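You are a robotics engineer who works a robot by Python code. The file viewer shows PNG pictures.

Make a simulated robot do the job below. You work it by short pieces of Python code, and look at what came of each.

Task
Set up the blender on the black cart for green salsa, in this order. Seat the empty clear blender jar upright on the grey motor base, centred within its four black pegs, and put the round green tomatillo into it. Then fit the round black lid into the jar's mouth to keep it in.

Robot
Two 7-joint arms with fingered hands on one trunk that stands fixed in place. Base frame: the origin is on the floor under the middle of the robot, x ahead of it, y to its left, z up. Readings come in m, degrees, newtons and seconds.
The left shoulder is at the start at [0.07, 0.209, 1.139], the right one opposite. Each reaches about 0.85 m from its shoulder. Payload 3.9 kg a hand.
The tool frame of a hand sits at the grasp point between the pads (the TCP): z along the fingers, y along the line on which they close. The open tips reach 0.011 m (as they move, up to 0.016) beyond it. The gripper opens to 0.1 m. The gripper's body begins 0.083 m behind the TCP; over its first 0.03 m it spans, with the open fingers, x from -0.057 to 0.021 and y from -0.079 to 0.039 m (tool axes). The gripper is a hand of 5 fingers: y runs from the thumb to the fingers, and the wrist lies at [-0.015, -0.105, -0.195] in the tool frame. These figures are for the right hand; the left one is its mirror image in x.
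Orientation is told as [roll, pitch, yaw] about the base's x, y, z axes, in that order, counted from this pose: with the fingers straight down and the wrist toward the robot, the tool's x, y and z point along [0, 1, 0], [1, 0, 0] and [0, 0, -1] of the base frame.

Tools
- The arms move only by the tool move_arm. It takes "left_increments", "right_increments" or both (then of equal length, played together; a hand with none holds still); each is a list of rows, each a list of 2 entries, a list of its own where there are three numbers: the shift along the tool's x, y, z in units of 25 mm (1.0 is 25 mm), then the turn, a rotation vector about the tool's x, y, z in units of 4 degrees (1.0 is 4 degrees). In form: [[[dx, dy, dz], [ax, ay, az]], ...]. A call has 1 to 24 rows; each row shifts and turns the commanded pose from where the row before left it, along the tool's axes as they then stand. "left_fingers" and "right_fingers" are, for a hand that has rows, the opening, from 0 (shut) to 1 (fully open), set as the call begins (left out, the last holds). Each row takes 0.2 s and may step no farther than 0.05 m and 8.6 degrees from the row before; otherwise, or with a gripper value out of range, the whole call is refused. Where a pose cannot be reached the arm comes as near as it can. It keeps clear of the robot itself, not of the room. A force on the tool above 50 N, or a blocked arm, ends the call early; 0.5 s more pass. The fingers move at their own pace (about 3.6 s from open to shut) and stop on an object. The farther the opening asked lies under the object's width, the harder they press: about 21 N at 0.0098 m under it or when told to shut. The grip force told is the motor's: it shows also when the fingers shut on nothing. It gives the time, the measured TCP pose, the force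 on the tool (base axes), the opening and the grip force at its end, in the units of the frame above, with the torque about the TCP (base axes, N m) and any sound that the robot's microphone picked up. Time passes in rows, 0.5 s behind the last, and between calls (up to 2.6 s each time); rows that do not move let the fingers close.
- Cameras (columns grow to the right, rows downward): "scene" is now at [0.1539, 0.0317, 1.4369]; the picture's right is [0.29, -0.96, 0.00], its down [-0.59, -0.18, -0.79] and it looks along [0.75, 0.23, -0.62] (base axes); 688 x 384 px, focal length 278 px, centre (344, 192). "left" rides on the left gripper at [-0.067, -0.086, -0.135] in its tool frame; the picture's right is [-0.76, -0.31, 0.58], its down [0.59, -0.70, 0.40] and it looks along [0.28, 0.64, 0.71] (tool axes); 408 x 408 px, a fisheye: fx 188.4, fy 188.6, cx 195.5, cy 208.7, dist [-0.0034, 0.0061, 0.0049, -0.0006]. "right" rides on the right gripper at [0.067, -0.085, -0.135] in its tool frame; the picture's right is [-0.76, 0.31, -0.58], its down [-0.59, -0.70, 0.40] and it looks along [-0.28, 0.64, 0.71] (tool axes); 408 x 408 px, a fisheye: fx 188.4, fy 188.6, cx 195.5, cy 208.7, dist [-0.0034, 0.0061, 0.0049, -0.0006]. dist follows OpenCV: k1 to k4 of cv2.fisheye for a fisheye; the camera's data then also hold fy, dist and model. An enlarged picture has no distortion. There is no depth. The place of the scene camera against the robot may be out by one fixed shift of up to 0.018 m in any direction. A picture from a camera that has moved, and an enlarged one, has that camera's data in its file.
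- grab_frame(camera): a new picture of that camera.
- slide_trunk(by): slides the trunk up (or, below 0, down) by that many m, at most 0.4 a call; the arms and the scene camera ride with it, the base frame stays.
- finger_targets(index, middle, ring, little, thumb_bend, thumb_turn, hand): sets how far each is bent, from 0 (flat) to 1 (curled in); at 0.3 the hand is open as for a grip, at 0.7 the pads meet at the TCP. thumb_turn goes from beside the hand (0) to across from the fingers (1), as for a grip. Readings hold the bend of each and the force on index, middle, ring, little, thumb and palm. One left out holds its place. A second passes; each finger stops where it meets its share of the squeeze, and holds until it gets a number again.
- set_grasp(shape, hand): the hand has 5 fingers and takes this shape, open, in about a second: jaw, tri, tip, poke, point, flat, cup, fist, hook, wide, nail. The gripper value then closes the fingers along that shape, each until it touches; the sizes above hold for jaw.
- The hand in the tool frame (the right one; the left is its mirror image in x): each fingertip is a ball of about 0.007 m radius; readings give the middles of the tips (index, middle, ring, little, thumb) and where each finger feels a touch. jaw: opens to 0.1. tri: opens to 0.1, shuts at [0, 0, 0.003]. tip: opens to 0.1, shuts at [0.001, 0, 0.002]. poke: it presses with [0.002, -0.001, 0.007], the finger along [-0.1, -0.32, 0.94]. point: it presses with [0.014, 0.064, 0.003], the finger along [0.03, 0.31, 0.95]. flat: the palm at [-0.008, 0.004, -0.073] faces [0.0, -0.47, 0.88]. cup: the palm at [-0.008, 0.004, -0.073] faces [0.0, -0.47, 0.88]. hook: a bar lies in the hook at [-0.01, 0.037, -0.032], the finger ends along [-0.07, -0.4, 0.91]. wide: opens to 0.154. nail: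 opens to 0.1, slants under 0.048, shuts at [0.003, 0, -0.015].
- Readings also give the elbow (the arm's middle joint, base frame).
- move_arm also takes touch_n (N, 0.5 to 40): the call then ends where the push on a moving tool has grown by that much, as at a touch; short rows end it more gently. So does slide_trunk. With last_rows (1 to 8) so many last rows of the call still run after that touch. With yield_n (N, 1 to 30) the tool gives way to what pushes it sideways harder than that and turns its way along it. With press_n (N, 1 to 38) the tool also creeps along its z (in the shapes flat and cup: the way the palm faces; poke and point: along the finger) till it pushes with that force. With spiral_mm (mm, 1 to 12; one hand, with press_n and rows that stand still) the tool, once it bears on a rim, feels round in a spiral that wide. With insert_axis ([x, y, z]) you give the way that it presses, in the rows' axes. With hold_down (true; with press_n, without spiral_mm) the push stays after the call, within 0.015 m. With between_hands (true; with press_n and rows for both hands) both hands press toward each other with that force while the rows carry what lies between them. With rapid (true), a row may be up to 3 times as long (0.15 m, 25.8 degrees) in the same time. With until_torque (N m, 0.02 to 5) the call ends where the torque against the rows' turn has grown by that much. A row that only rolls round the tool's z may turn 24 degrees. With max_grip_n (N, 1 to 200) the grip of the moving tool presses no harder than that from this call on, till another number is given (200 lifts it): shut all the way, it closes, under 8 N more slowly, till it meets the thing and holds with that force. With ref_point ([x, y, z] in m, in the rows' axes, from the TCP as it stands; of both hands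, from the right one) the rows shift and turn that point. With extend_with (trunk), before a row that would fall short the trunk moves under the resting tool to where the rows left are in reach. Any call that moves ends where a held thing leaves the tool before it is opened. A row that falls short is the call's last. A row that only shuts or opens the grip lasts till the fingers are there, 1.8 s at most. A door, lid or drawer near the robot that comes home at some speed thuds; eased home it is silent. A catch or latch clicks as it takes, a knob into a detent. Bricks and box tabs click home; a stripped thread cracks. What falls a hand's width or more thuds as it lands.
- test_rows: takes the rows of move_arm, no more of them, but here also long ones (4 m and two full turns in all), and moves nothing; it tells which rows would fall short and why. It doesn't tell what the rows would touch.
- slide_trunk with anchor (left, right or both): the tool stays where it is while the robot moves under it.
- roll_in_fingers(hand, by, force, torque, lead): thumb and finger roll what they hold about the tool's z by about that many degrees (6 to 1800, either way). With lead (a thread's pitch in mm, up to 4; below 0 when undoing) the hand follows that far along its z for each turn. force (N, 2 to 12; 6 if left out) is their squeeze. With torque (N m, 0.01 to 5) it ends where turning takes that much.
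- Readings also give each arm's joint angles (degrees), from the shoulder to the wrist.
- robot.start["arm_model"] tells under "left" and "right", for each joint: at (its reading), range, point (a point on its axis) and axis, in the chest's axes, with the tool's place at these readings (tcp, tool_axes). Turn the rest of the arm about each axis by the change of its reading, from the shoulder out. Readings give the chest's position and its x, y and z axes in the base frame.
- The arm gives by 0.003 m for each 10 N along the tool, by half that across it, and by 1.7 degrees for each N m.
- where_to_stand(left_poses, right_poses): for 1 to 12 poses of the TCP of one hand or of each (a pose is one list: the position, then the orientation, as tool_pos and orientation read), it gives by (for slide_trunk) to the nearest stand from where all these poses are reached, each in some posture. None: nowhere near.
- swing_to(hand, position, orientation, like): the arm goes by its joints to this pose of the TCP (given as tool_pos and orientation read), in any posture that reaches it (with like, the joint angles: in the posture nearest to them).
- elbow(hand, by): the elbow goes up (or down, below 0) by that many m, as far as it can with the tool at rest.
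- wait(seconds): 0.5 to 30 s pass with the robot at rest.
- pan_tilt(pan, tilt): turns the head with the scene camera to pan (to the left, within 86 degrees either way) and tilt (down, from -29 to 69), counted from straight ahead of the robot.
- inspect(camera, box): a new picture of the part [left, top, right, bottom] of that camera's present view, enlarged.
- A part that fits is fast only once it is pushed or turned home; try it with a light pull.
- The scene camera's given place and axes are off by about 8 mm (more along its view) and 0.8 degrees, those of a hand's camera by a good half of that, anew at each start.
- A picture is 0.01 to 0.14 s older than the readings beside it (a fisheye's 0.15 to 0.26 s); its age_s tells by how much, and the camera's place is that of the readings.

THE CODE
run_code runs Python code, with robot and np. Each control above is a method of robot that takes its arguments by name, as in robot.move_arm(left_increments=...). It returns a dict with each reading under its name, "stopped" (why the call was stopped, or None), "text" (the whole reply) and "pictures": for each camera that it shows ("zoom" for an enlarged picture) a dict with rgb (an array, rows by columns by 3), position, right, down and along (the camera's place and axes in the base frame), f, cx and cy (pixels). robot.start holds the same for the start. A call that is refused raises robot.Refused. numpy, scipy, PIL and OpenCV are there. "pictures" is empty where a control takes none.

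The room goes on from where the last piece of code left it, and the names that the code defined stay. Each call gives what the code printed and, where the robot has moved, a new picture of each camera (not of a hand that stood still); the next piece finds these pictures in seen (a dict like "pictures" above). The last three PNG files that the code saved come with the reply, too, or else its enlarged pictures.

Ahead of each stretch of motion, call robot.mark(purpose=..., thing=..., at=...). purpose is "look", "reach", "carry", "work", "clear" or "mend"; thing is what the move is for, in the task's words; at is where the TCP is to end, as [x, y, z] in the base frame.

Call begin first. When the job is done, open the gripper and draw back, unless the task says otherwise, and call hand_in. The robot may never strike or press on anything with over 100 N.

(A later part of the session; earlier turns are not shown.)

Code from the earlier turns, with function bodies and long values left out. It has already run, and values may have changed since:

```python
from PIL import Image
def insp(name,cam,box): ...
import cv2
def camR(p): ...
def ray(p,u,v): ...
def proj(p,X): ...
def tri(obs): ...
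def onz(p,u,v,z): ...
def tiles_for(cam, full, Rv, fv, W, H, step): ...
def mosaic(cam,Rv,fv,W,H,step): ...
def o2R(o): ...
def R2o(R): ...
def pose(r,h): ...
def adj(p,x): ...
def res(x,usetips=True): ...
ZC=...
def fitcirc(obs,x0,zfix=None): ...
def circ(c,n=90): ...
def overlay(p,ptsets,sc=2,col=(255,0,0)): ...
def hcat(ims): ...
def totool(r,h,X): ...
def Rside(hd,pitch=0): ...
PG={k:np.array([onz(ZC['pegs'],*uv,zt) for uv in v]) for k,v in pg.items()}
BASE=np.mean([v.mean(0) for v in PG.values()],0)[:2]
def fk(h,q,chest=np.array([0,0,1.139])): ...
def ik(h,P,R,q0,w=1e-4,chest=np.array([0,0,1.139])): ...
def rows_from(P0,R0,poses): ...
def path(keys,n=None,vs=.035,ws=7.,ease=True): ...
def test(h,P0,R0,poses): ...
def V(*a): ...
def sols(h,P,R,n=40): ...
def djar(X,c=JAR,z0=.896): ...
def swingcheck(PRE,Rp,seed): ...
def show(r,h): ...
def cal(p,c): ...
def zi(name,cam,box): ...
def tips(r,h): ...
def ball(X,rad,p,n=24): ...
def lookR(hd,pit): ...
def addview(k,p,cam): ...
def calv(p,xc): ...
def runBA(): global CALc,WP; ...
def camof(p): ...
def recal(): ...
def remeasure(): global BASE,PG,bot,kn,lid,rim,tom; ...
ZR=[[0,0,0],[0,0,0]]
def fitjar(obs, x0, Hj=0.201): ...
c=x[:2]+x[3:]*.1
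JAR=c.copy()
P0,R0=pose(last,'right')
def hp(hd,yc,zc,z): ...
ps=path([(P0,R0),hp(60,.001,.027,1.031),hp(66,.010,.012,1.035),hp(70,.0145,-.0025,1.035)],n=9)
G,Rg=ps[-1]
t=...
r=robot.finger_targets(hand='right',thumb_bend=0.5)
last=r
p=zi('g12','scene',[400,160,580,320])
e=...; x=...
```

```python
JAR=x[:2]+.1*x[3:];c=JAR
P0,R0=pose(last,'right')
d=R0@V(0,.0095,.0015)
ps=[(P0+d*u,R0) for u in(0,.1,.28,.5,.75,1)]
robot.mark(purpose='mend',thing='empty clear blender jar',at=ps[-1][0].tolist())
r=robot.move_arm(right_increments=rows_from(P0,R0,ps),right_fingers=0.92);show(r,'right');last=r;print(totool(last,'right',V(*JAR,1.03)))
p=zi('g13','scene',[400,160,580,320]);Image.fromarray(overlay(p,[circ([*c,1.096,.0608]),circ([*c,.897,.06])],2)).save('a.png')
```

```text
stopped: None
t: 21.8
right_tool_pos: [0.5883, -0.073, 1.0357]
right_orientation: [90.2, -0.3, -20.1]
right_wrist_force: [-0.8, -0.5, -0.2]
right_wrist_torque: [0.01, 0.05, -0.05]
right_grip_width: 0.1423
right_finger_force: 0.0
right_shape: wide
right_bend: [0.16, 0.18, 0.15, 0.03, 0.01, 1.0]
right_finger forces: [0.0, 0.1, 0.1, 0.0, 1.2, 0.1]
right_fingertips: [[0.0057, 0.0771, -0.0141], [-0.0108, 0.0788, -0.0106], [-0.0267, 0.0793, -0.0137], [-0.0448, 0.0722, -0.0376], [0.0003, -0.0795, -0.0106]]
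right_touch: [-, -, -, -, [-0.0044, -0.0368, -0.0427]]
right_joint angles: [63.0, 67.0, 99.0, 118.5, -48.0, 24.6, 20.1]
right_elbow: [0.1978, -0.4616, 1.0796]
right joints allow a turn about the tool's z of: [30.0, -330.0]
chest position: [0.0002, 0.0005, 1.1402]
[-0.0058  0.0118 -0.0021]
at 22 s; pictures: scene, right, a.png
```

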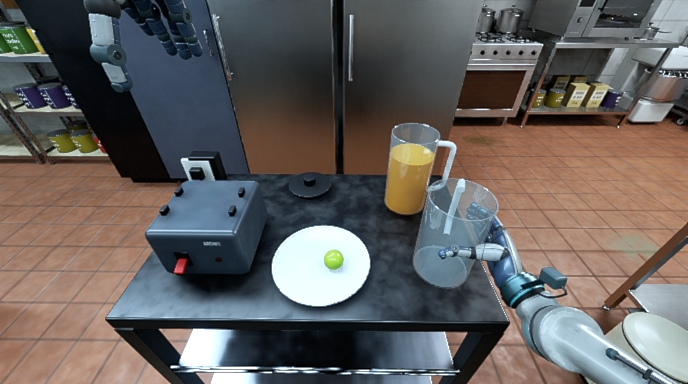

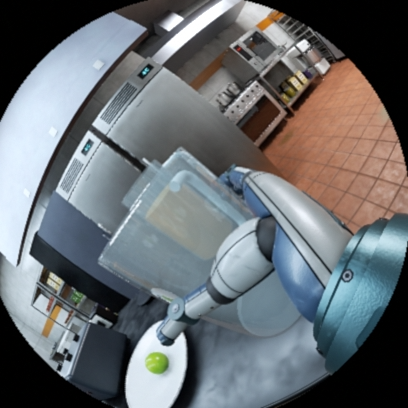

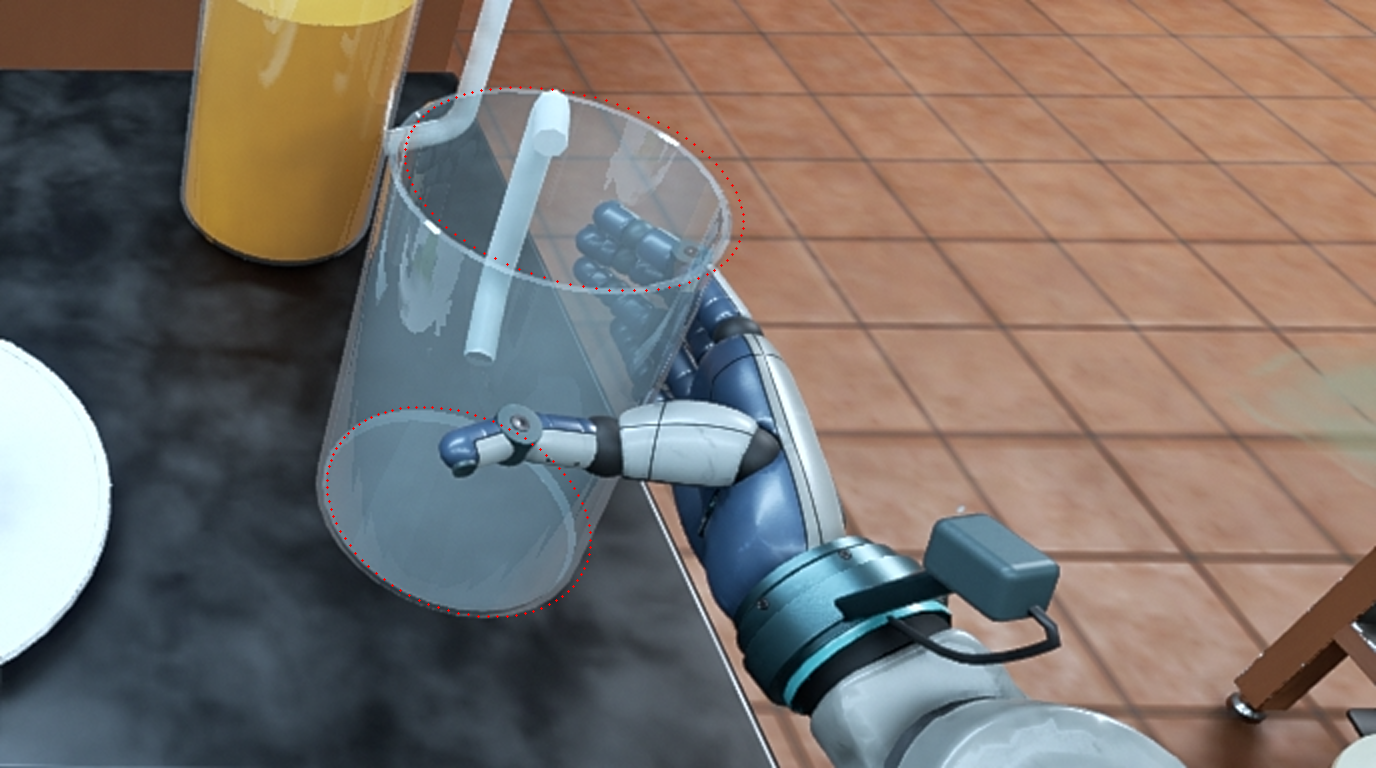

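```python
P0,R0=pose(last,'right')
r=robot.move_arm(right_increments=rows_from(P0,R0,[(P0+R0@V(0,-.0022,-.002),R0)]));print(r['right_finger forces'],r['right_tool_pos']);last=r
if r['right_finger forces'][4]<.5:
    r=robot.move_arm(right_increments=[ZR]*3,right_fingers=0.6);show(r,'right');last=r
p=zi('g14','scene',[400,160,580,320]);Image.fromarray(overlay(p,[circ([*c,1.096,.0608]),circ([*c,.897,.06])],2)).save('a.png')
```

```text
[0.1, 0.0, 0.0, 0.0, 0.0, 0.0] [0.5864, -0.0741, 1.0359]
stopped: None
t: 24.4
right_tool_pos: [0.5862, -0.074, 1.0357]
right_orientation: [90.3, -0.4, -20.1]
right_wrist_force: [-0.7, -0.6, -0.2]
right_mean force: [0.1, -0.64, 0.11]
right_wrist_torque: [-0.01, -0.09, 0.04]
right_grip_width: 0.1081
right_finger_force: 21.3
right_shape: wide
right_bend: [0.27, 0.28, 0.28, 0.32, 0.05, 0.99]
right_finger forces: [14.1, 5.6, 0.9, 0.0, 21.5, 0.0]
right_fingertips: [[0.0069, 0.0611, -0.001], [-0.0116, 0.061, 0.0018], [-0.0273, 0.0625, -0.0017], [-0.0435, 0.0529, -0.0206], [-0.0005, -0.0653, 0.0]]
right_touch: [[0.0062, 0.0575, -0.0007], [-0.0106, 0.056, -0.0012], [-0.0276, 0.0561, -0.001], -, [-0.0006, -0.0607, -0.0029]]
right_joint angles: [62.7, 67.6, 99.1, 119.1, -48.5, 24.8, 20.4]
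right_elbow: [0.1964, -0.4659, 1.082]
right joints allow a turn about the tool's z of: [30.0, -330.0]
chest position: [0.0005, 0.0004, 1.1402]
at 24 s; pictures: scene, right, a.png
```

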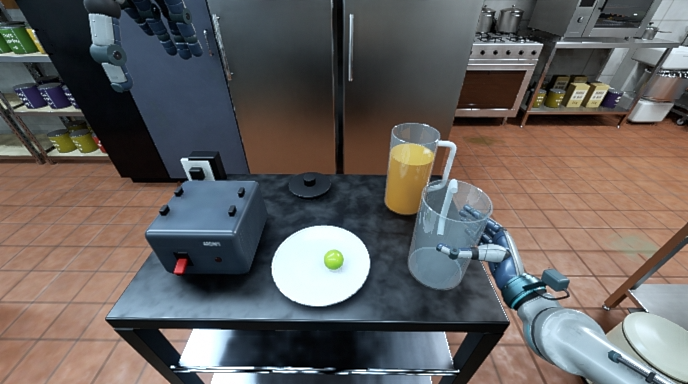

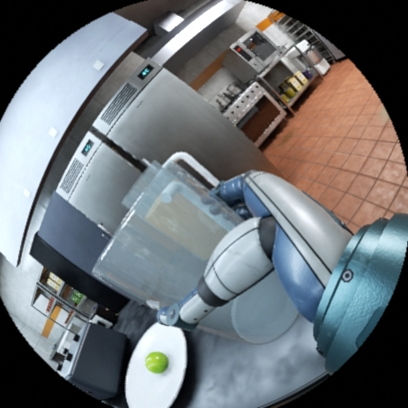

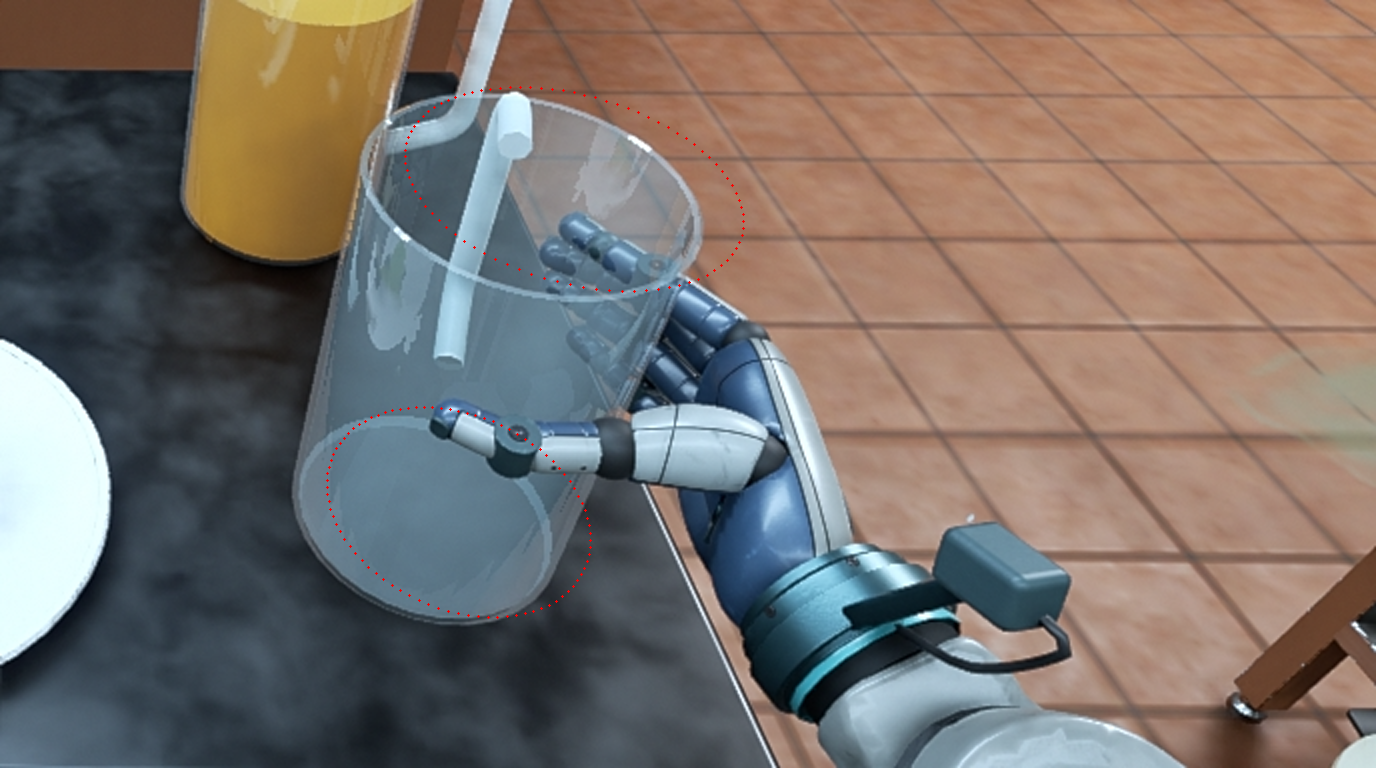

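```python
x,e=fitjar([(ZC['g14'],2,'top',[(360,165),(490,93),(703,222),(570,299),(398,232),(640,142)]),(ZC['g14'],2,'bot',[(293,490),(460,625)])],V(.6,-.08,.9,.0,.0));print(x,e,totool(last,'right',x[:3]))
robot.mark(purpose='carry',thing='empty clear blender jar',at=[.502,.419,1.177])
P0,R0=pose(last,'right');GR=last;JG=x
ps=[(P0+V(0,0,d),R0) for d in(.002,.007,.015,.025)]
r=robot.move_arm(right_increments=rows_from(P0,R0,ps));show(r,'right');last=r
def jar_circles(b,a):
    u=np.cross(a,[0,1,0]);u/=np.linalg.norm(u);v=np.cross(a,u);t=np.linspace(0,2*np.pi,90);K=np.outer(np.cos(t),u)+np.outer(np.sin(t),v)
    return [b+.002*a+.0598*K,b+.201*a+.0608*K]
jb=totool(GR,'right',x[:3]);ja=V(0,0,1)@pose(GR,'right')[1]
def jarnow(r): P,R=pose(r,'right');return P+R@jb,R@ja
p=zi('g15','scene',[400,160,580,320]);Image.fromarray(overlay(p,jar_circles(*jarnow(last)),2)).save('a.png')
```

```text
[ 0.589  -0.0634  0.8959 -0.0015  0.0025] [ 0.6 -0.1  0.8 -0.1 -0.2 -0.6 -0.1 -0.3] [-0.1398 -0.002   0.0102]
stopped: None
t: 25.7
right_tool_pos: [0.587, -0.0732, 1.0601]
right_orientation: [90.0, -0.1, -20.2]
right_wrist_force: [0.9, 0.7, -5.4]
right_wrist_torque: [0.0, 0.08, -0.01]
right_grip_width: 0.1062
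right_finger_force: 20.8
right_shape: wide
right_bend: [0.29, 0.28, 0.29, 0.29, 0.14, 0.99]
right_finger forces: [13.3, 6.8, 0.7, 0.2, 21.8, 0.0]
right_fingertips: [[0.006, 0.0576, -0.0018], [-0.0113, 0.0601, 0.0016], [-0.027, 0.0611, -0.0021], [-0.0427, 0.0545, -0.0211], [-0.0013, -0.0617, 0.0015]]
right_touch: [[0.0065, 0.0483, -0.015], [-0.0117, 0.0561, 0.0045], [-0.0275, 0.0557, 0.0], -, [-0.0019, -0.0578, 0.0007]]
right_joint angles: [66.9, 68.8, 98.7, 120.8, -38.4, 23.8, 13.8]
right_elbow: [0.1944, -0.4657, 1.0888]
right joints allow a turn about the tool's z of: [30.0, -300.0]
chest position: [0.0009, 0.0005, 1.1399]
at 26 s; pictures: scene, right, a.png
```

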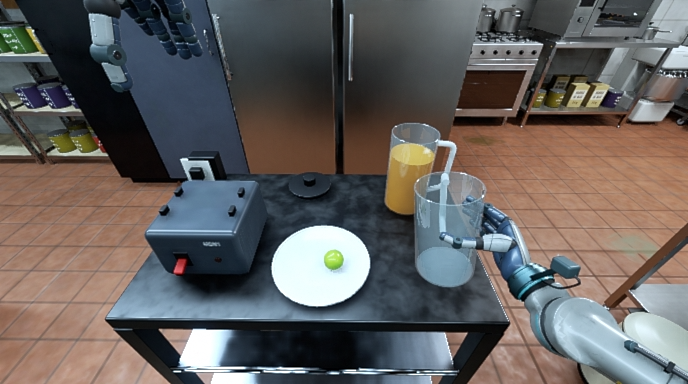

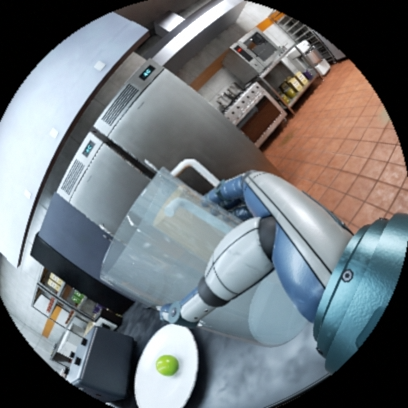

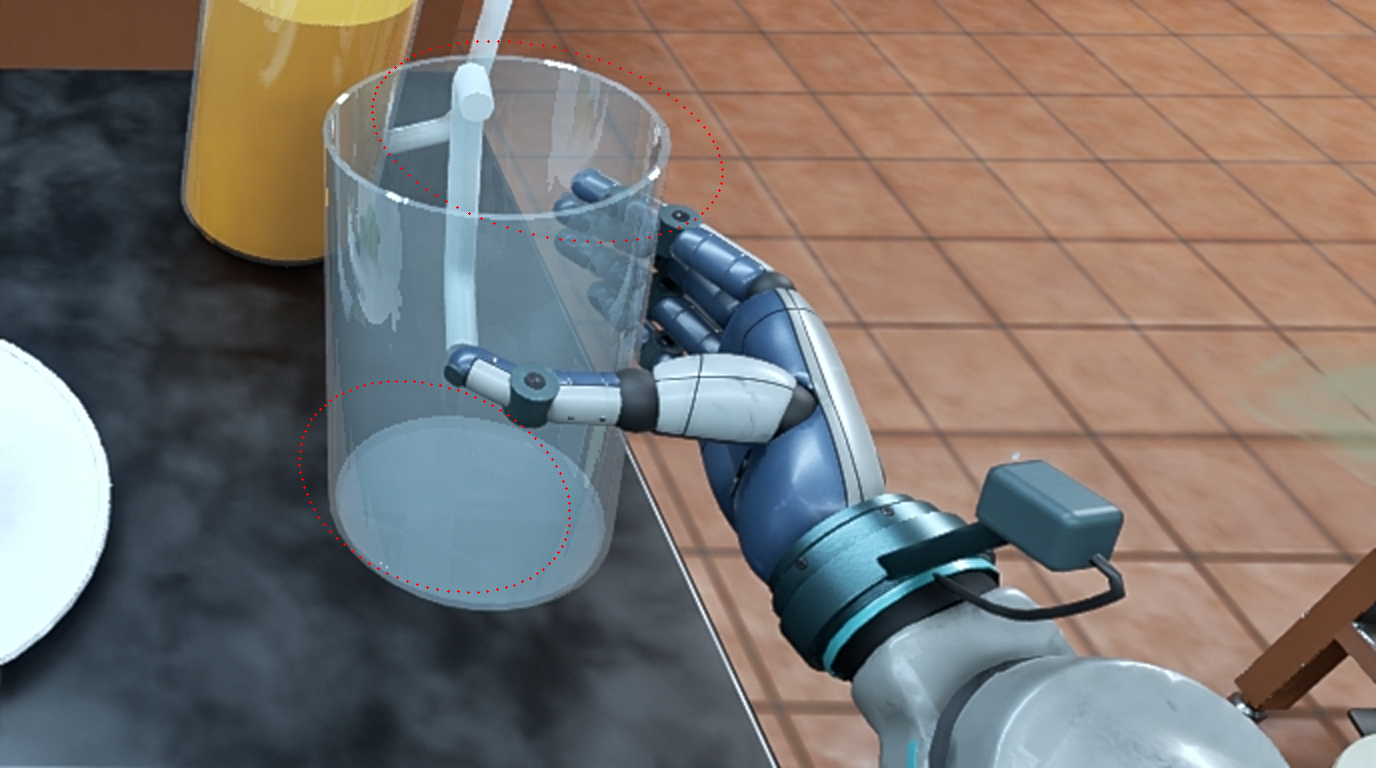

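```python
x,e=fitjar([(ZC['g15'],2,'top',[(323,135),(490,56),(670,142),(510,219),(385,194),(560,63)]),(ZC['g15'],2,'bot',[(329,500),(480,611),(590,572),(380,577)])],V(.6,-.08,.9,.0,.1));print(x,e,np.degrees(np.arctan(np.hypot(x[3],x[4]))))
a=V(x[3],x[4],1);a/=np.linalg.norm(a);print('centre at grip',totool(last,'right',x[:3]+a*(1.06-x[2])/a[2]))
zi('rg15','right',[70,160,320,370])
r=robot.wait(seconds=1.0);show(r,'right');last=r
p=zi('g16','scene',[400,160,580,320]);Image.fromarray(overlay(p,jar_circles(x[:3],a),2)).save('a.png')
p=zi('rg16','right',[70,160,320,370])
A=ZC['rg15']['rgb'].mean(2);B=p['rgb'].mean(2);Image.fromarray(cv2.resize(np.dstack([A,B,B]).astype(np.uint8),None,fx=2.5,fy=2.5)).save('b.png')
```

```text
[ 0.583  -0.0787  0.9143  0.0866  0.1654] [ 0.7 -0.6  0.7 -0.1 -0.3  0.1 -0.2  0.2 -0.5 -0.2] 10.572795005975705
centre at grip [-0.0001  0.0017  0.0204]
stopped: None
t: 26.7
right_tool_pos: [0.5871, -0.073, 1.0605]
right_orientation: [90.1, -0.2, -20.2]
right_wrist_force: [-0.6, -0.4, -4.6]
right_mean force: [-0.2, -0.13, -5.0]
right_wrist_torque: [-0.04, 0.03, 0.0]
right_grip_width: 0.104
right_finger_force: 21.5
right_shape: wide
right_bend: [0.28, 0.28, 0.29, 0.29, 0.2, 0.98]
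right_finger forces: [13.0, 6.5, 1.5, 0.1, 21.8, 0.0]
right_fingertips: [[0.0058, 0.0592, -0.0009], [-0.0113, 0.0601, 0.0016], [-0.0277, 0.0594, -0.0017], [-0.0427, 0.0545, -0.0211], [0.0, -0.0614, 0.0021]]
right_touch: [[0.0072, 0.0494, -0.013], [-0.0117, 0.0566, 0.0036], [-0.028, 0.0548, -0.0005], -, [-0.0002, -0.057, 0.003]]
right_joint angles: [66.8, 68.8, 98.8, 120.8, -38.5, 23.8, 13.8]
right_elbow: [0.1944, -0.4657, 1.0888]
chest position: [-0.0002, 0.0004, 1.1384]
at 27 s; pictures: scene, a.png, b.png
```

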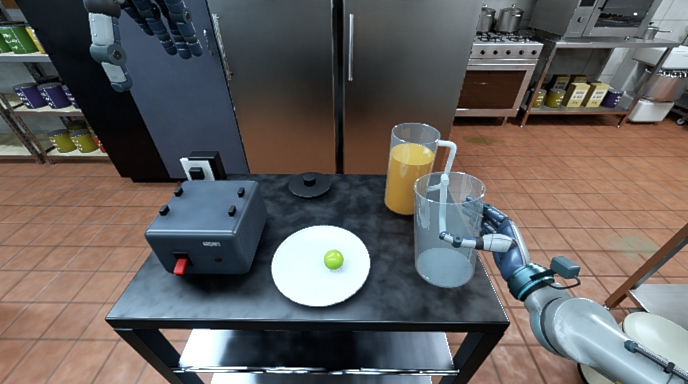

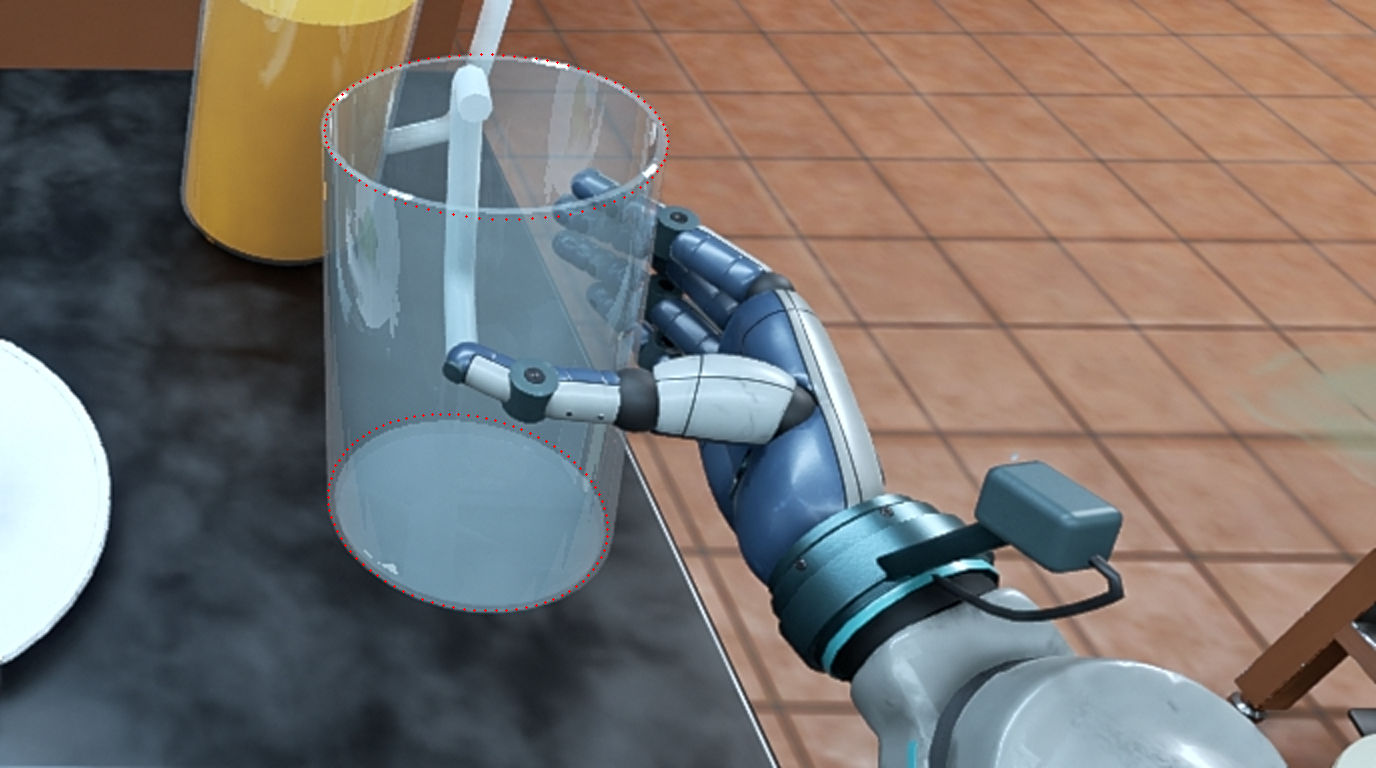

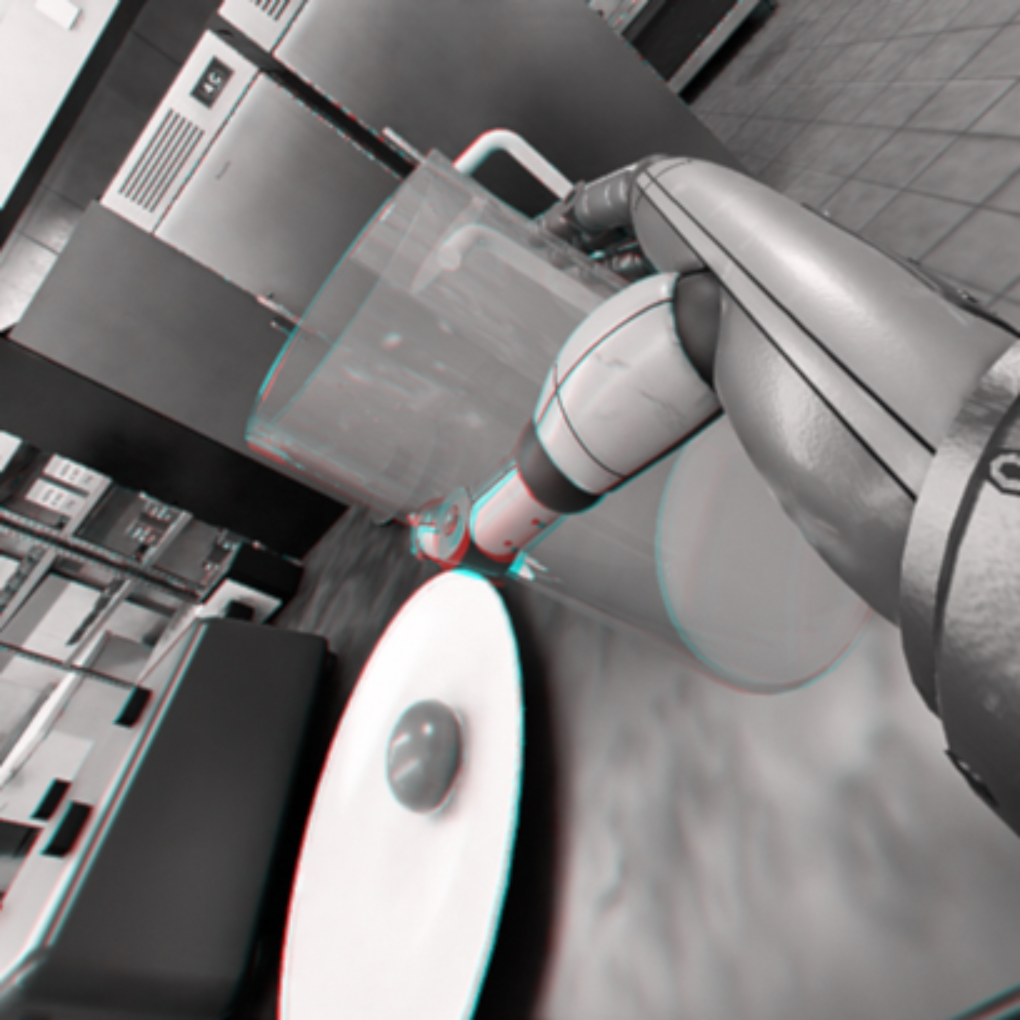

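```python
r=robot.wait(seconds=1.5);show(r,'right');last=r
p=zi('g17','scene',[400,160,580,320])
A=ZC['g16']['rgb'].mean(2);B=p['rgb'].mean(2);Image.fromarray(cv2.resize(np.dstack([A,B,B]).astype(np.uint8),None,fx=2.5,fy=2.5)).save('a.png')
p=zi('rg17','right',[70,160,320,370])
A=ZC['rg16']['rgb'].mean(2);B=p['rgb'].mean(2);Image.fromarray(cv2.resize(np.dstack([A,B,B]).astype(np.uint8),None,fx=2.5,fy=2.5)).save('b.png')
```

```text
stopped: None
t: 28.2
right_tool_pos: [0.5871, -0.0731, 1.0605]
right_orientation: [90.1, -0.2, -20.2]
right_wrist_force: [-0.1, -0.8, -5.0]
right_mean force: [-0.07, 0.0, -5.05]
right_wrist_torque: [-0.05, 0.08, 0.02]
right_grip_width: 0.1038
right_finger_force: 20.9
right_shape: wide
right_bend: [0.28, 0.28, 0.29, 0.29, 0.21, 0.98]
right_finger forces: [12.9, 6.5, 3.9, 0.0, 24.3, 0.0]
right_fingertips: [[0.0057, 0.0586, -0.0023], [-0.0118, 0.061, 0.0015], [-0.0277, 0.0594, -0.0017], [-0.0427, 0.0545, -0.0211], [-0.0011, -0.0607, 0.0021]]
right_touch: [[0.0054, 0.0492, -0.0134], [-0.012, 0.0559, 0.0037], [-0.0283, 0.0546, 0.0007], -, [-0.0009, -0.0568, 0.0023]]
right_joint angles: [66.8, 68.8, 98.8, 120.8, -38.5, 23.8, 13.8]
right_elbow: [0.1944, -0.4657, 1.0888]
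chest position: [-0.0002, 0.0003, 1.1384]
at 28 s; pictures: scene, a.png, b.png
```

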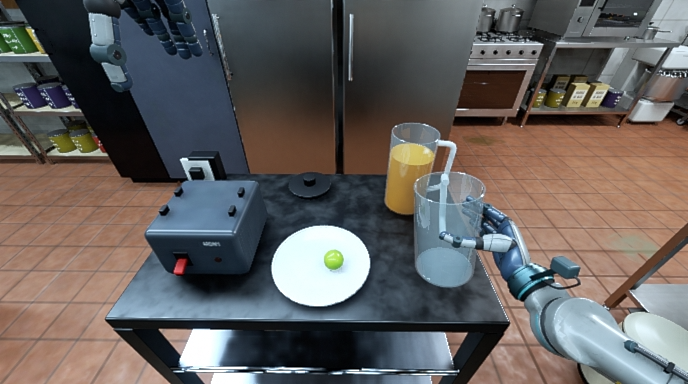

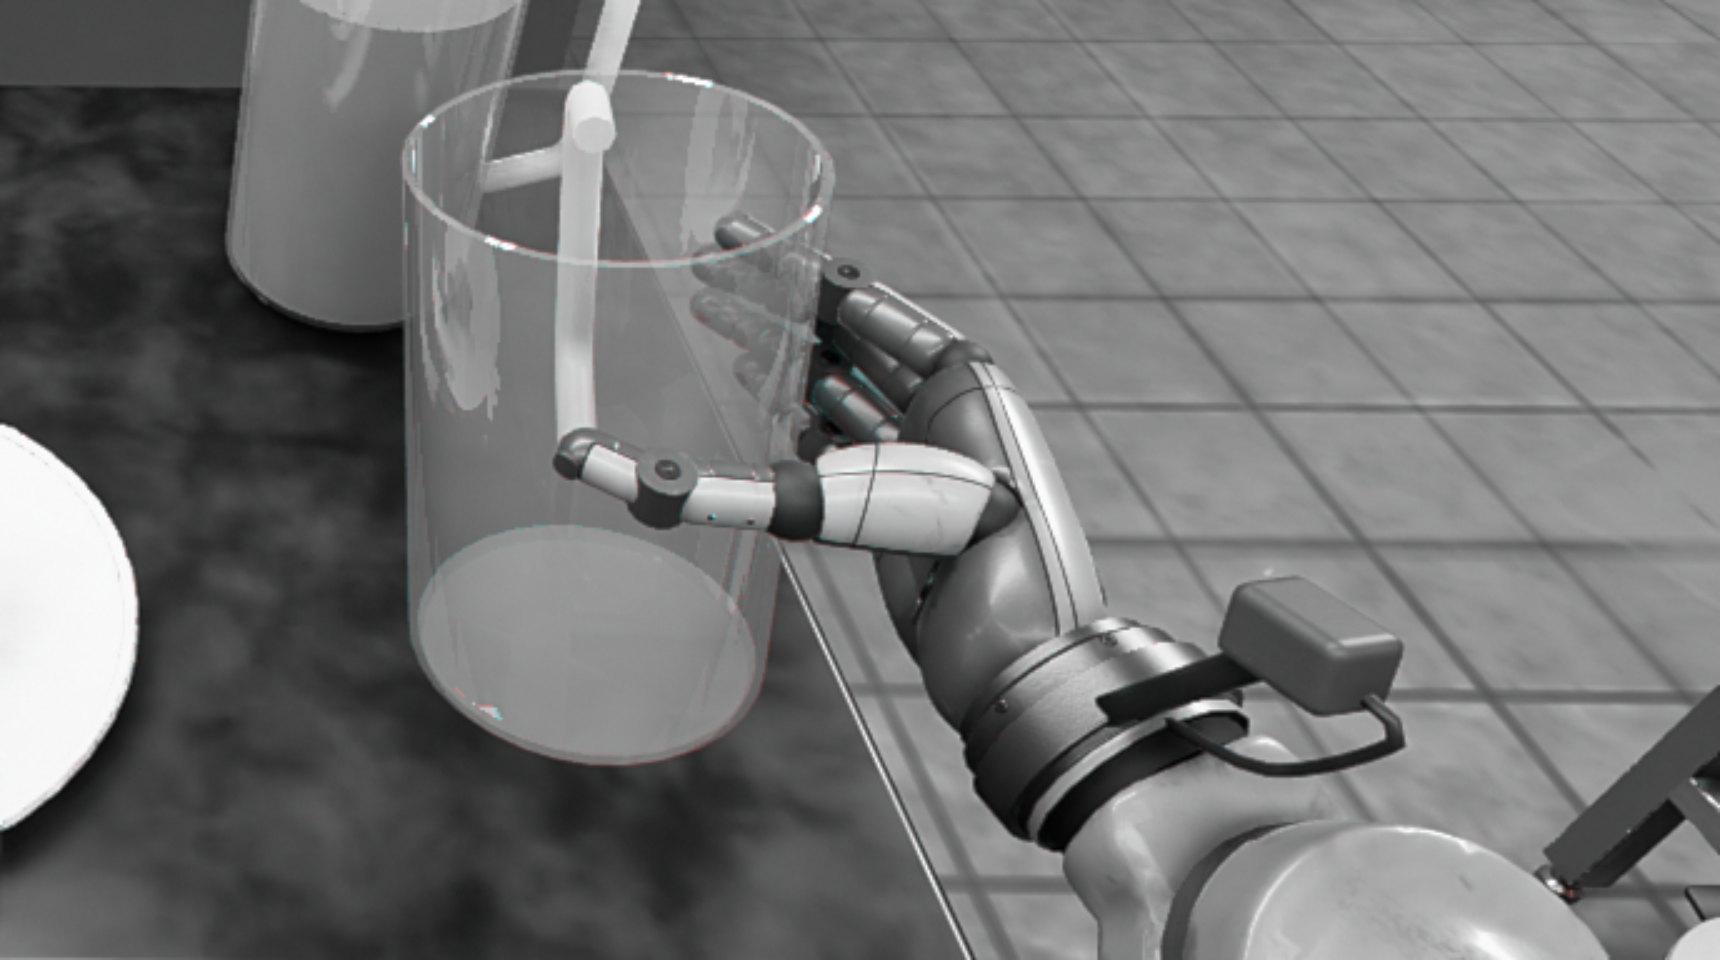

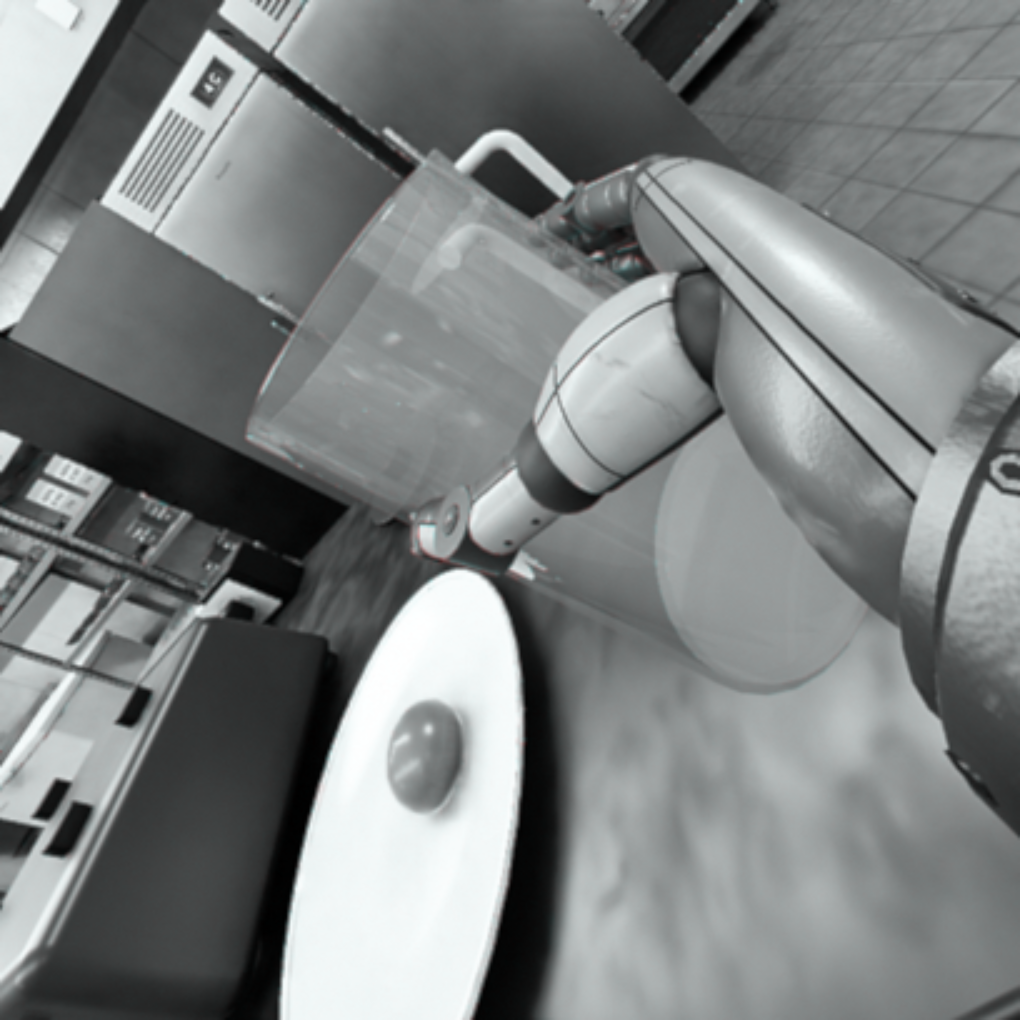

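```python
x,e=fitjar([(ZC['g17'],2.5,'top',[(402,160),(620,69),(834,175),(630,267),(497,243),(690,78)]),(ZC['g17'],2.5,'bot',[(410,630),(605,765),(735,720),(480,722)])],V(.6,-.08,.9,.0,.1));print(x,e,np.degrees(np.arctan(np.hypot(x[3],x[4]))))
a=V(x[3],x[4],1);a/=np.linalg.norm(a)
P0,R0=pose(last,'right');jb=totool(last,'right',x[:3]);ja=a@R0;print(jb,ja)
Rf=Rside(88);Pf=V(*BASE,1.05+.011+.018)-Rf@jb;print(Pf)
ps=path([(P0,R0),(V(.579,-.05,1.13),Rside(71.5)),(V(.55,.08,1.205),Rside(77)),(V(.525,.24,1.232),Rside(83)),(Pf,Rf)],n=24)
t=test('right',P0,R0,ps)
if 'every row' in t['text']:
    robot.mark(purpose='carry',thing='empty clear blender jar',at=(Pf-V(0,.02,.045)).tolist())
    r=robot.move_arm(right_increments=rows_from(P0,R0,ps));show(r,'right');last=r
    p=zi('p1','scene',[100,90,330,290]);Image.fromarray(overlay(p,jar_circles(*jarnow(last)),2.5)).save('a.png')
    p=zi('rp1','right',[70,160,320,370]);Image.fromarray(overlay(p,jar_circles(*jarnow(last))+list(PG.values()),2.5)).save('b.png')
    p=zi('lp1','left',[150,170,290,320]);Image.fromarray(overlay(p,jar_circles(*jarnow(last))+list(PG.values()),2.5)).save('c.png')
```

```text
[ 0.5827 -0.0787  0.914   0.1024  0.1683] [ 0.8 -0.2  0.6  0.1 -0.4 -0.4  0.2  0.6 -0.1 -1. ] 11.147642609995223
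[-0.1464 -0.0027 -0.0071] [0.9807 0.0407 0.1914]
[0.505  0.4361 1.2254]
every row is in reach
right fingertips at the last pose, as now bent (base frame): [[0.563, 0.431, 1.23], [0.565, 0.435, 1.213], [0.564, 0.431, 1.197], [0.558, 0.411, 1.182], [0.443, 0.439, 1.225]]
stopped: None
t: 33.8
right_tool_pos: [0.5046, 0.437, 1.2251]
right_orientation: [90.0, 0.2, -2.2]
right_wrist_force: [-0.8, 0.1, -5.4]
right_wrist_torque: [-0.02, 0.01, 0.0]
right_grip_width: 0.1024
right_finger_force: 20.6
right_shape: wide
right_bend: [0.3, 0.3, 0.31, 0.29, 0.19, 0.98]
right_finger forces: [11.6, 4.5, 7.5, 0.0, 24.2, 0.0]
right_fingertips: [[0.0047, 0.0559, -0.0002], [-0.0108, 0.0588, 0.0024], [-0.0291, 0.0575, -0.0007], [-0.0427, 0.0545, -0.0211], [-0.0004, -0.0628, 0.0005]]
right_touch: [[0.0051, 0.0487, -0.0045], [-0.0109, 0.0516, 0.0053], [-0.0286, 0.0526, 0.0015], -, [-0.0009, -0.0592, 0.0028]]
right_joint angles: [102.8, -19.1, 89.6, 64.5, 4.8, 38.1, -11.6]
right_elbow: [0.3262, -0.0843, 1.1994]
right joints allow a turn about the tool's z of: [40.0, -60.0]
chest position: [-0.0002, 0.0009, 1.1384]
at 34 s; pictures: scene, right, a.png, b.png, c.png
```

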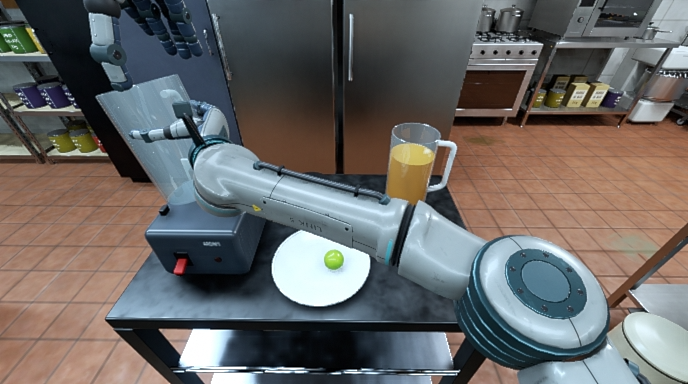

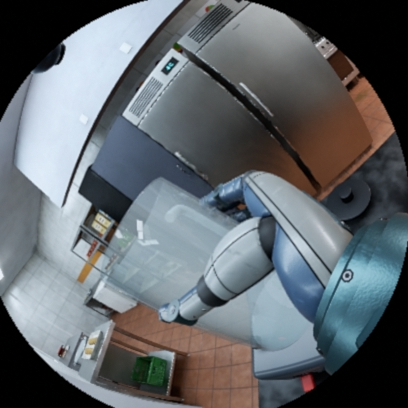

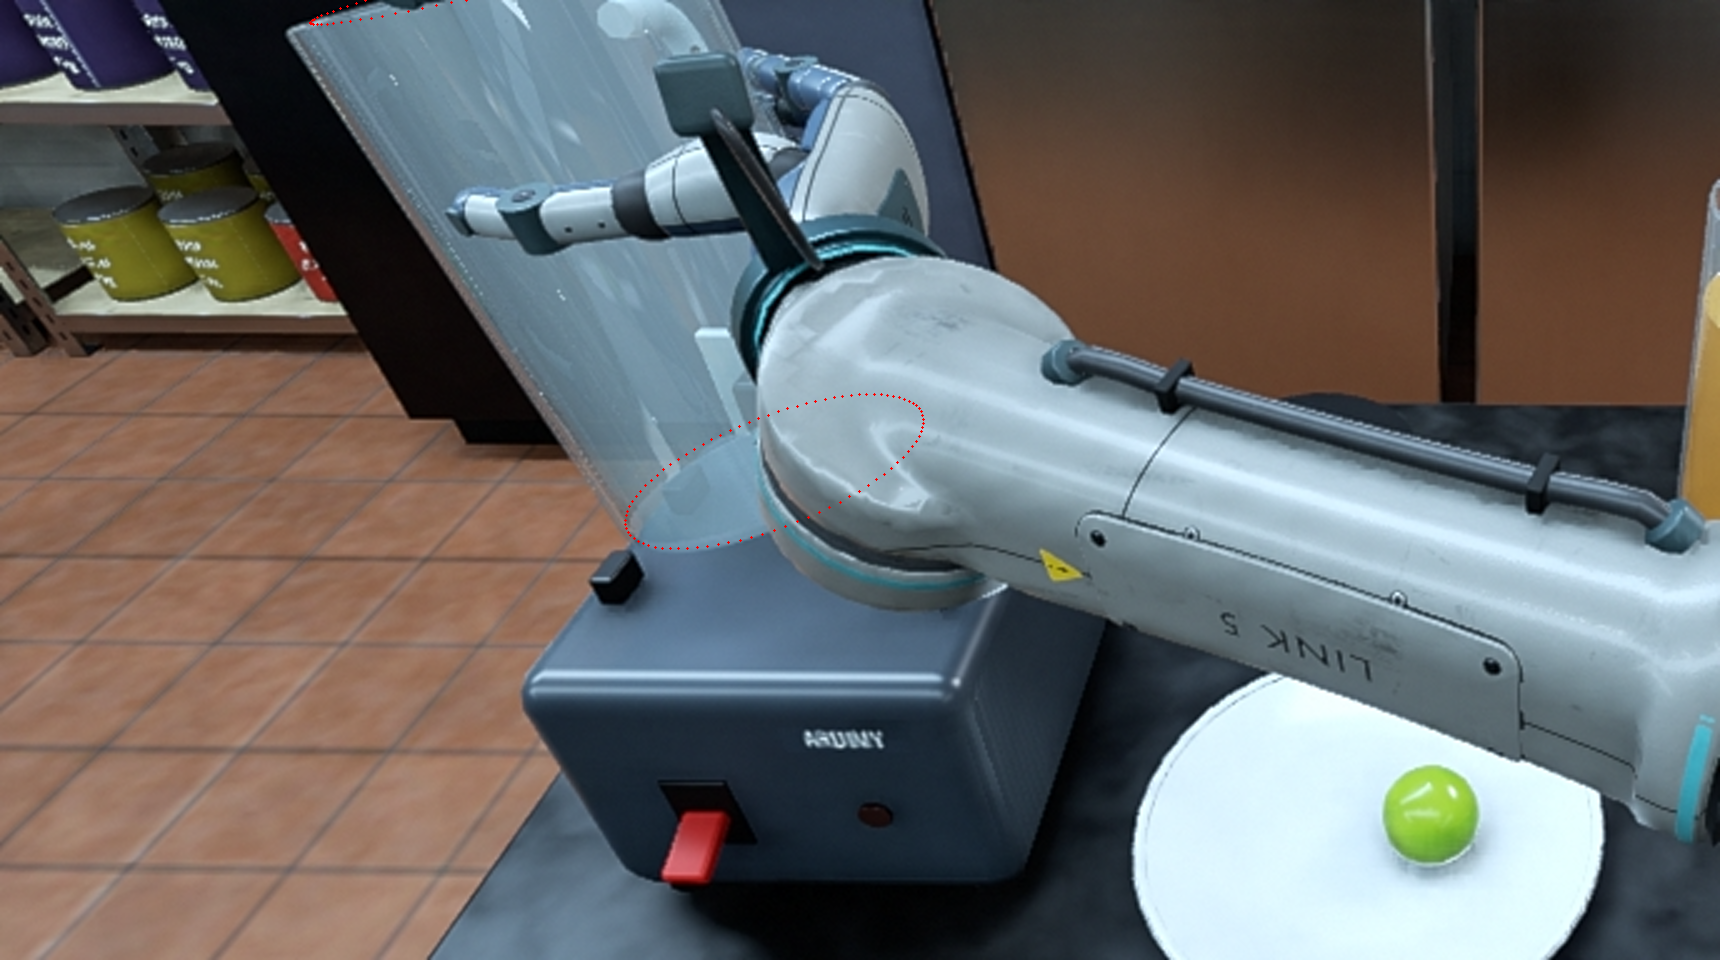

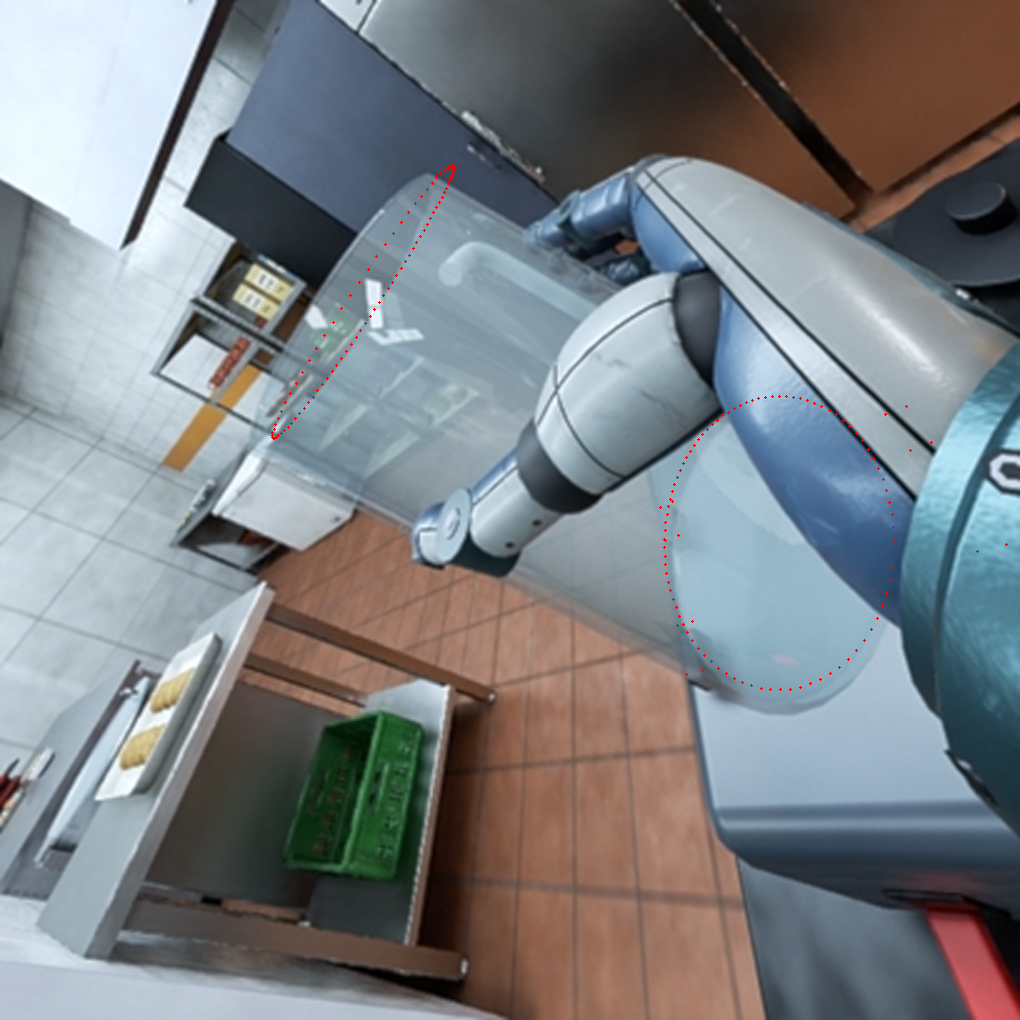

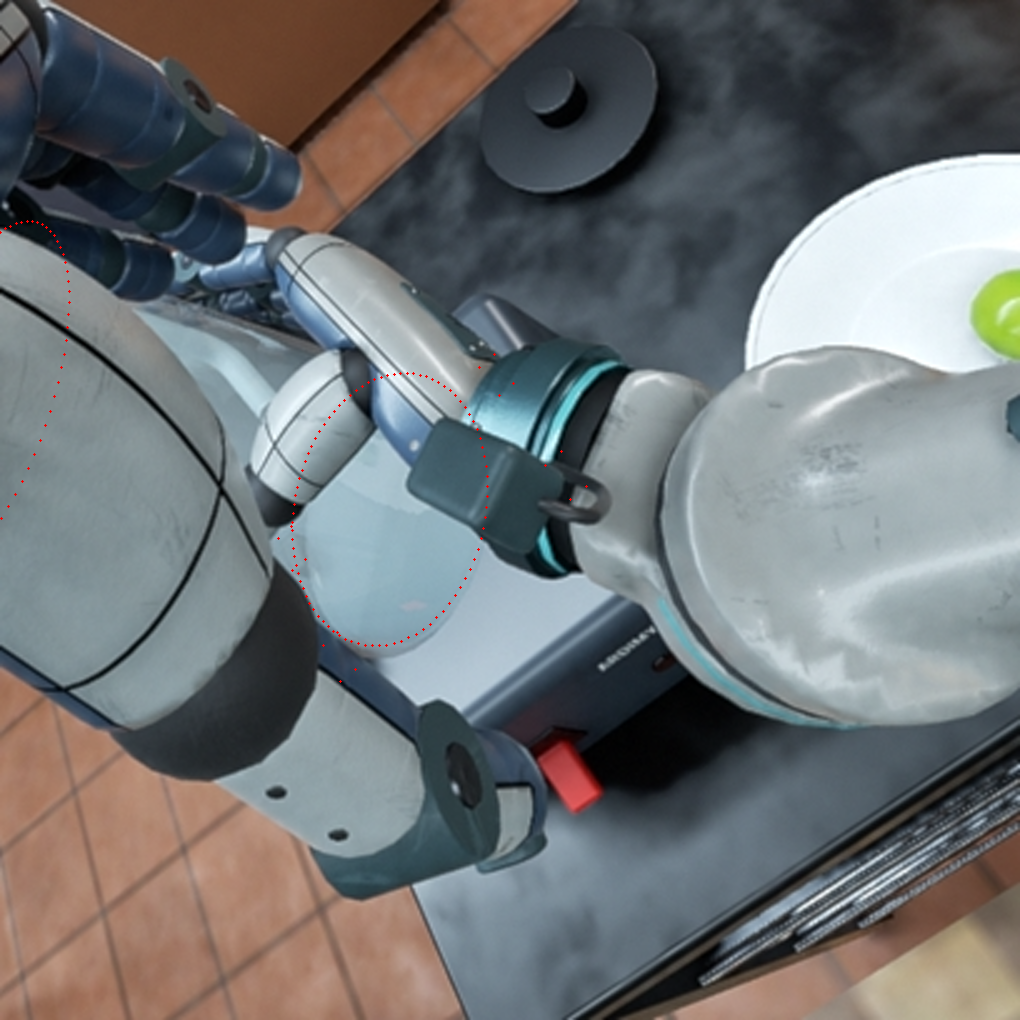

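```python
p=zi('p2','scene',[90,65,230,225]);Image.fromarray(overlay(p,[],3)[:,400:1700]).save('a.png')
p=zi('rp2','right',[235,265,335,365]);Image.fromarray(overlay(p,list(PG.values()),2.5)).save('b.png')
p=zi('lp2','left',[185,225,240,280]);Image.fromarray(overlay(p,list(PG.values()),2.5)).save('c.png')
```

```text
at 34 s; pictures: a.png, b.png, c.png
```

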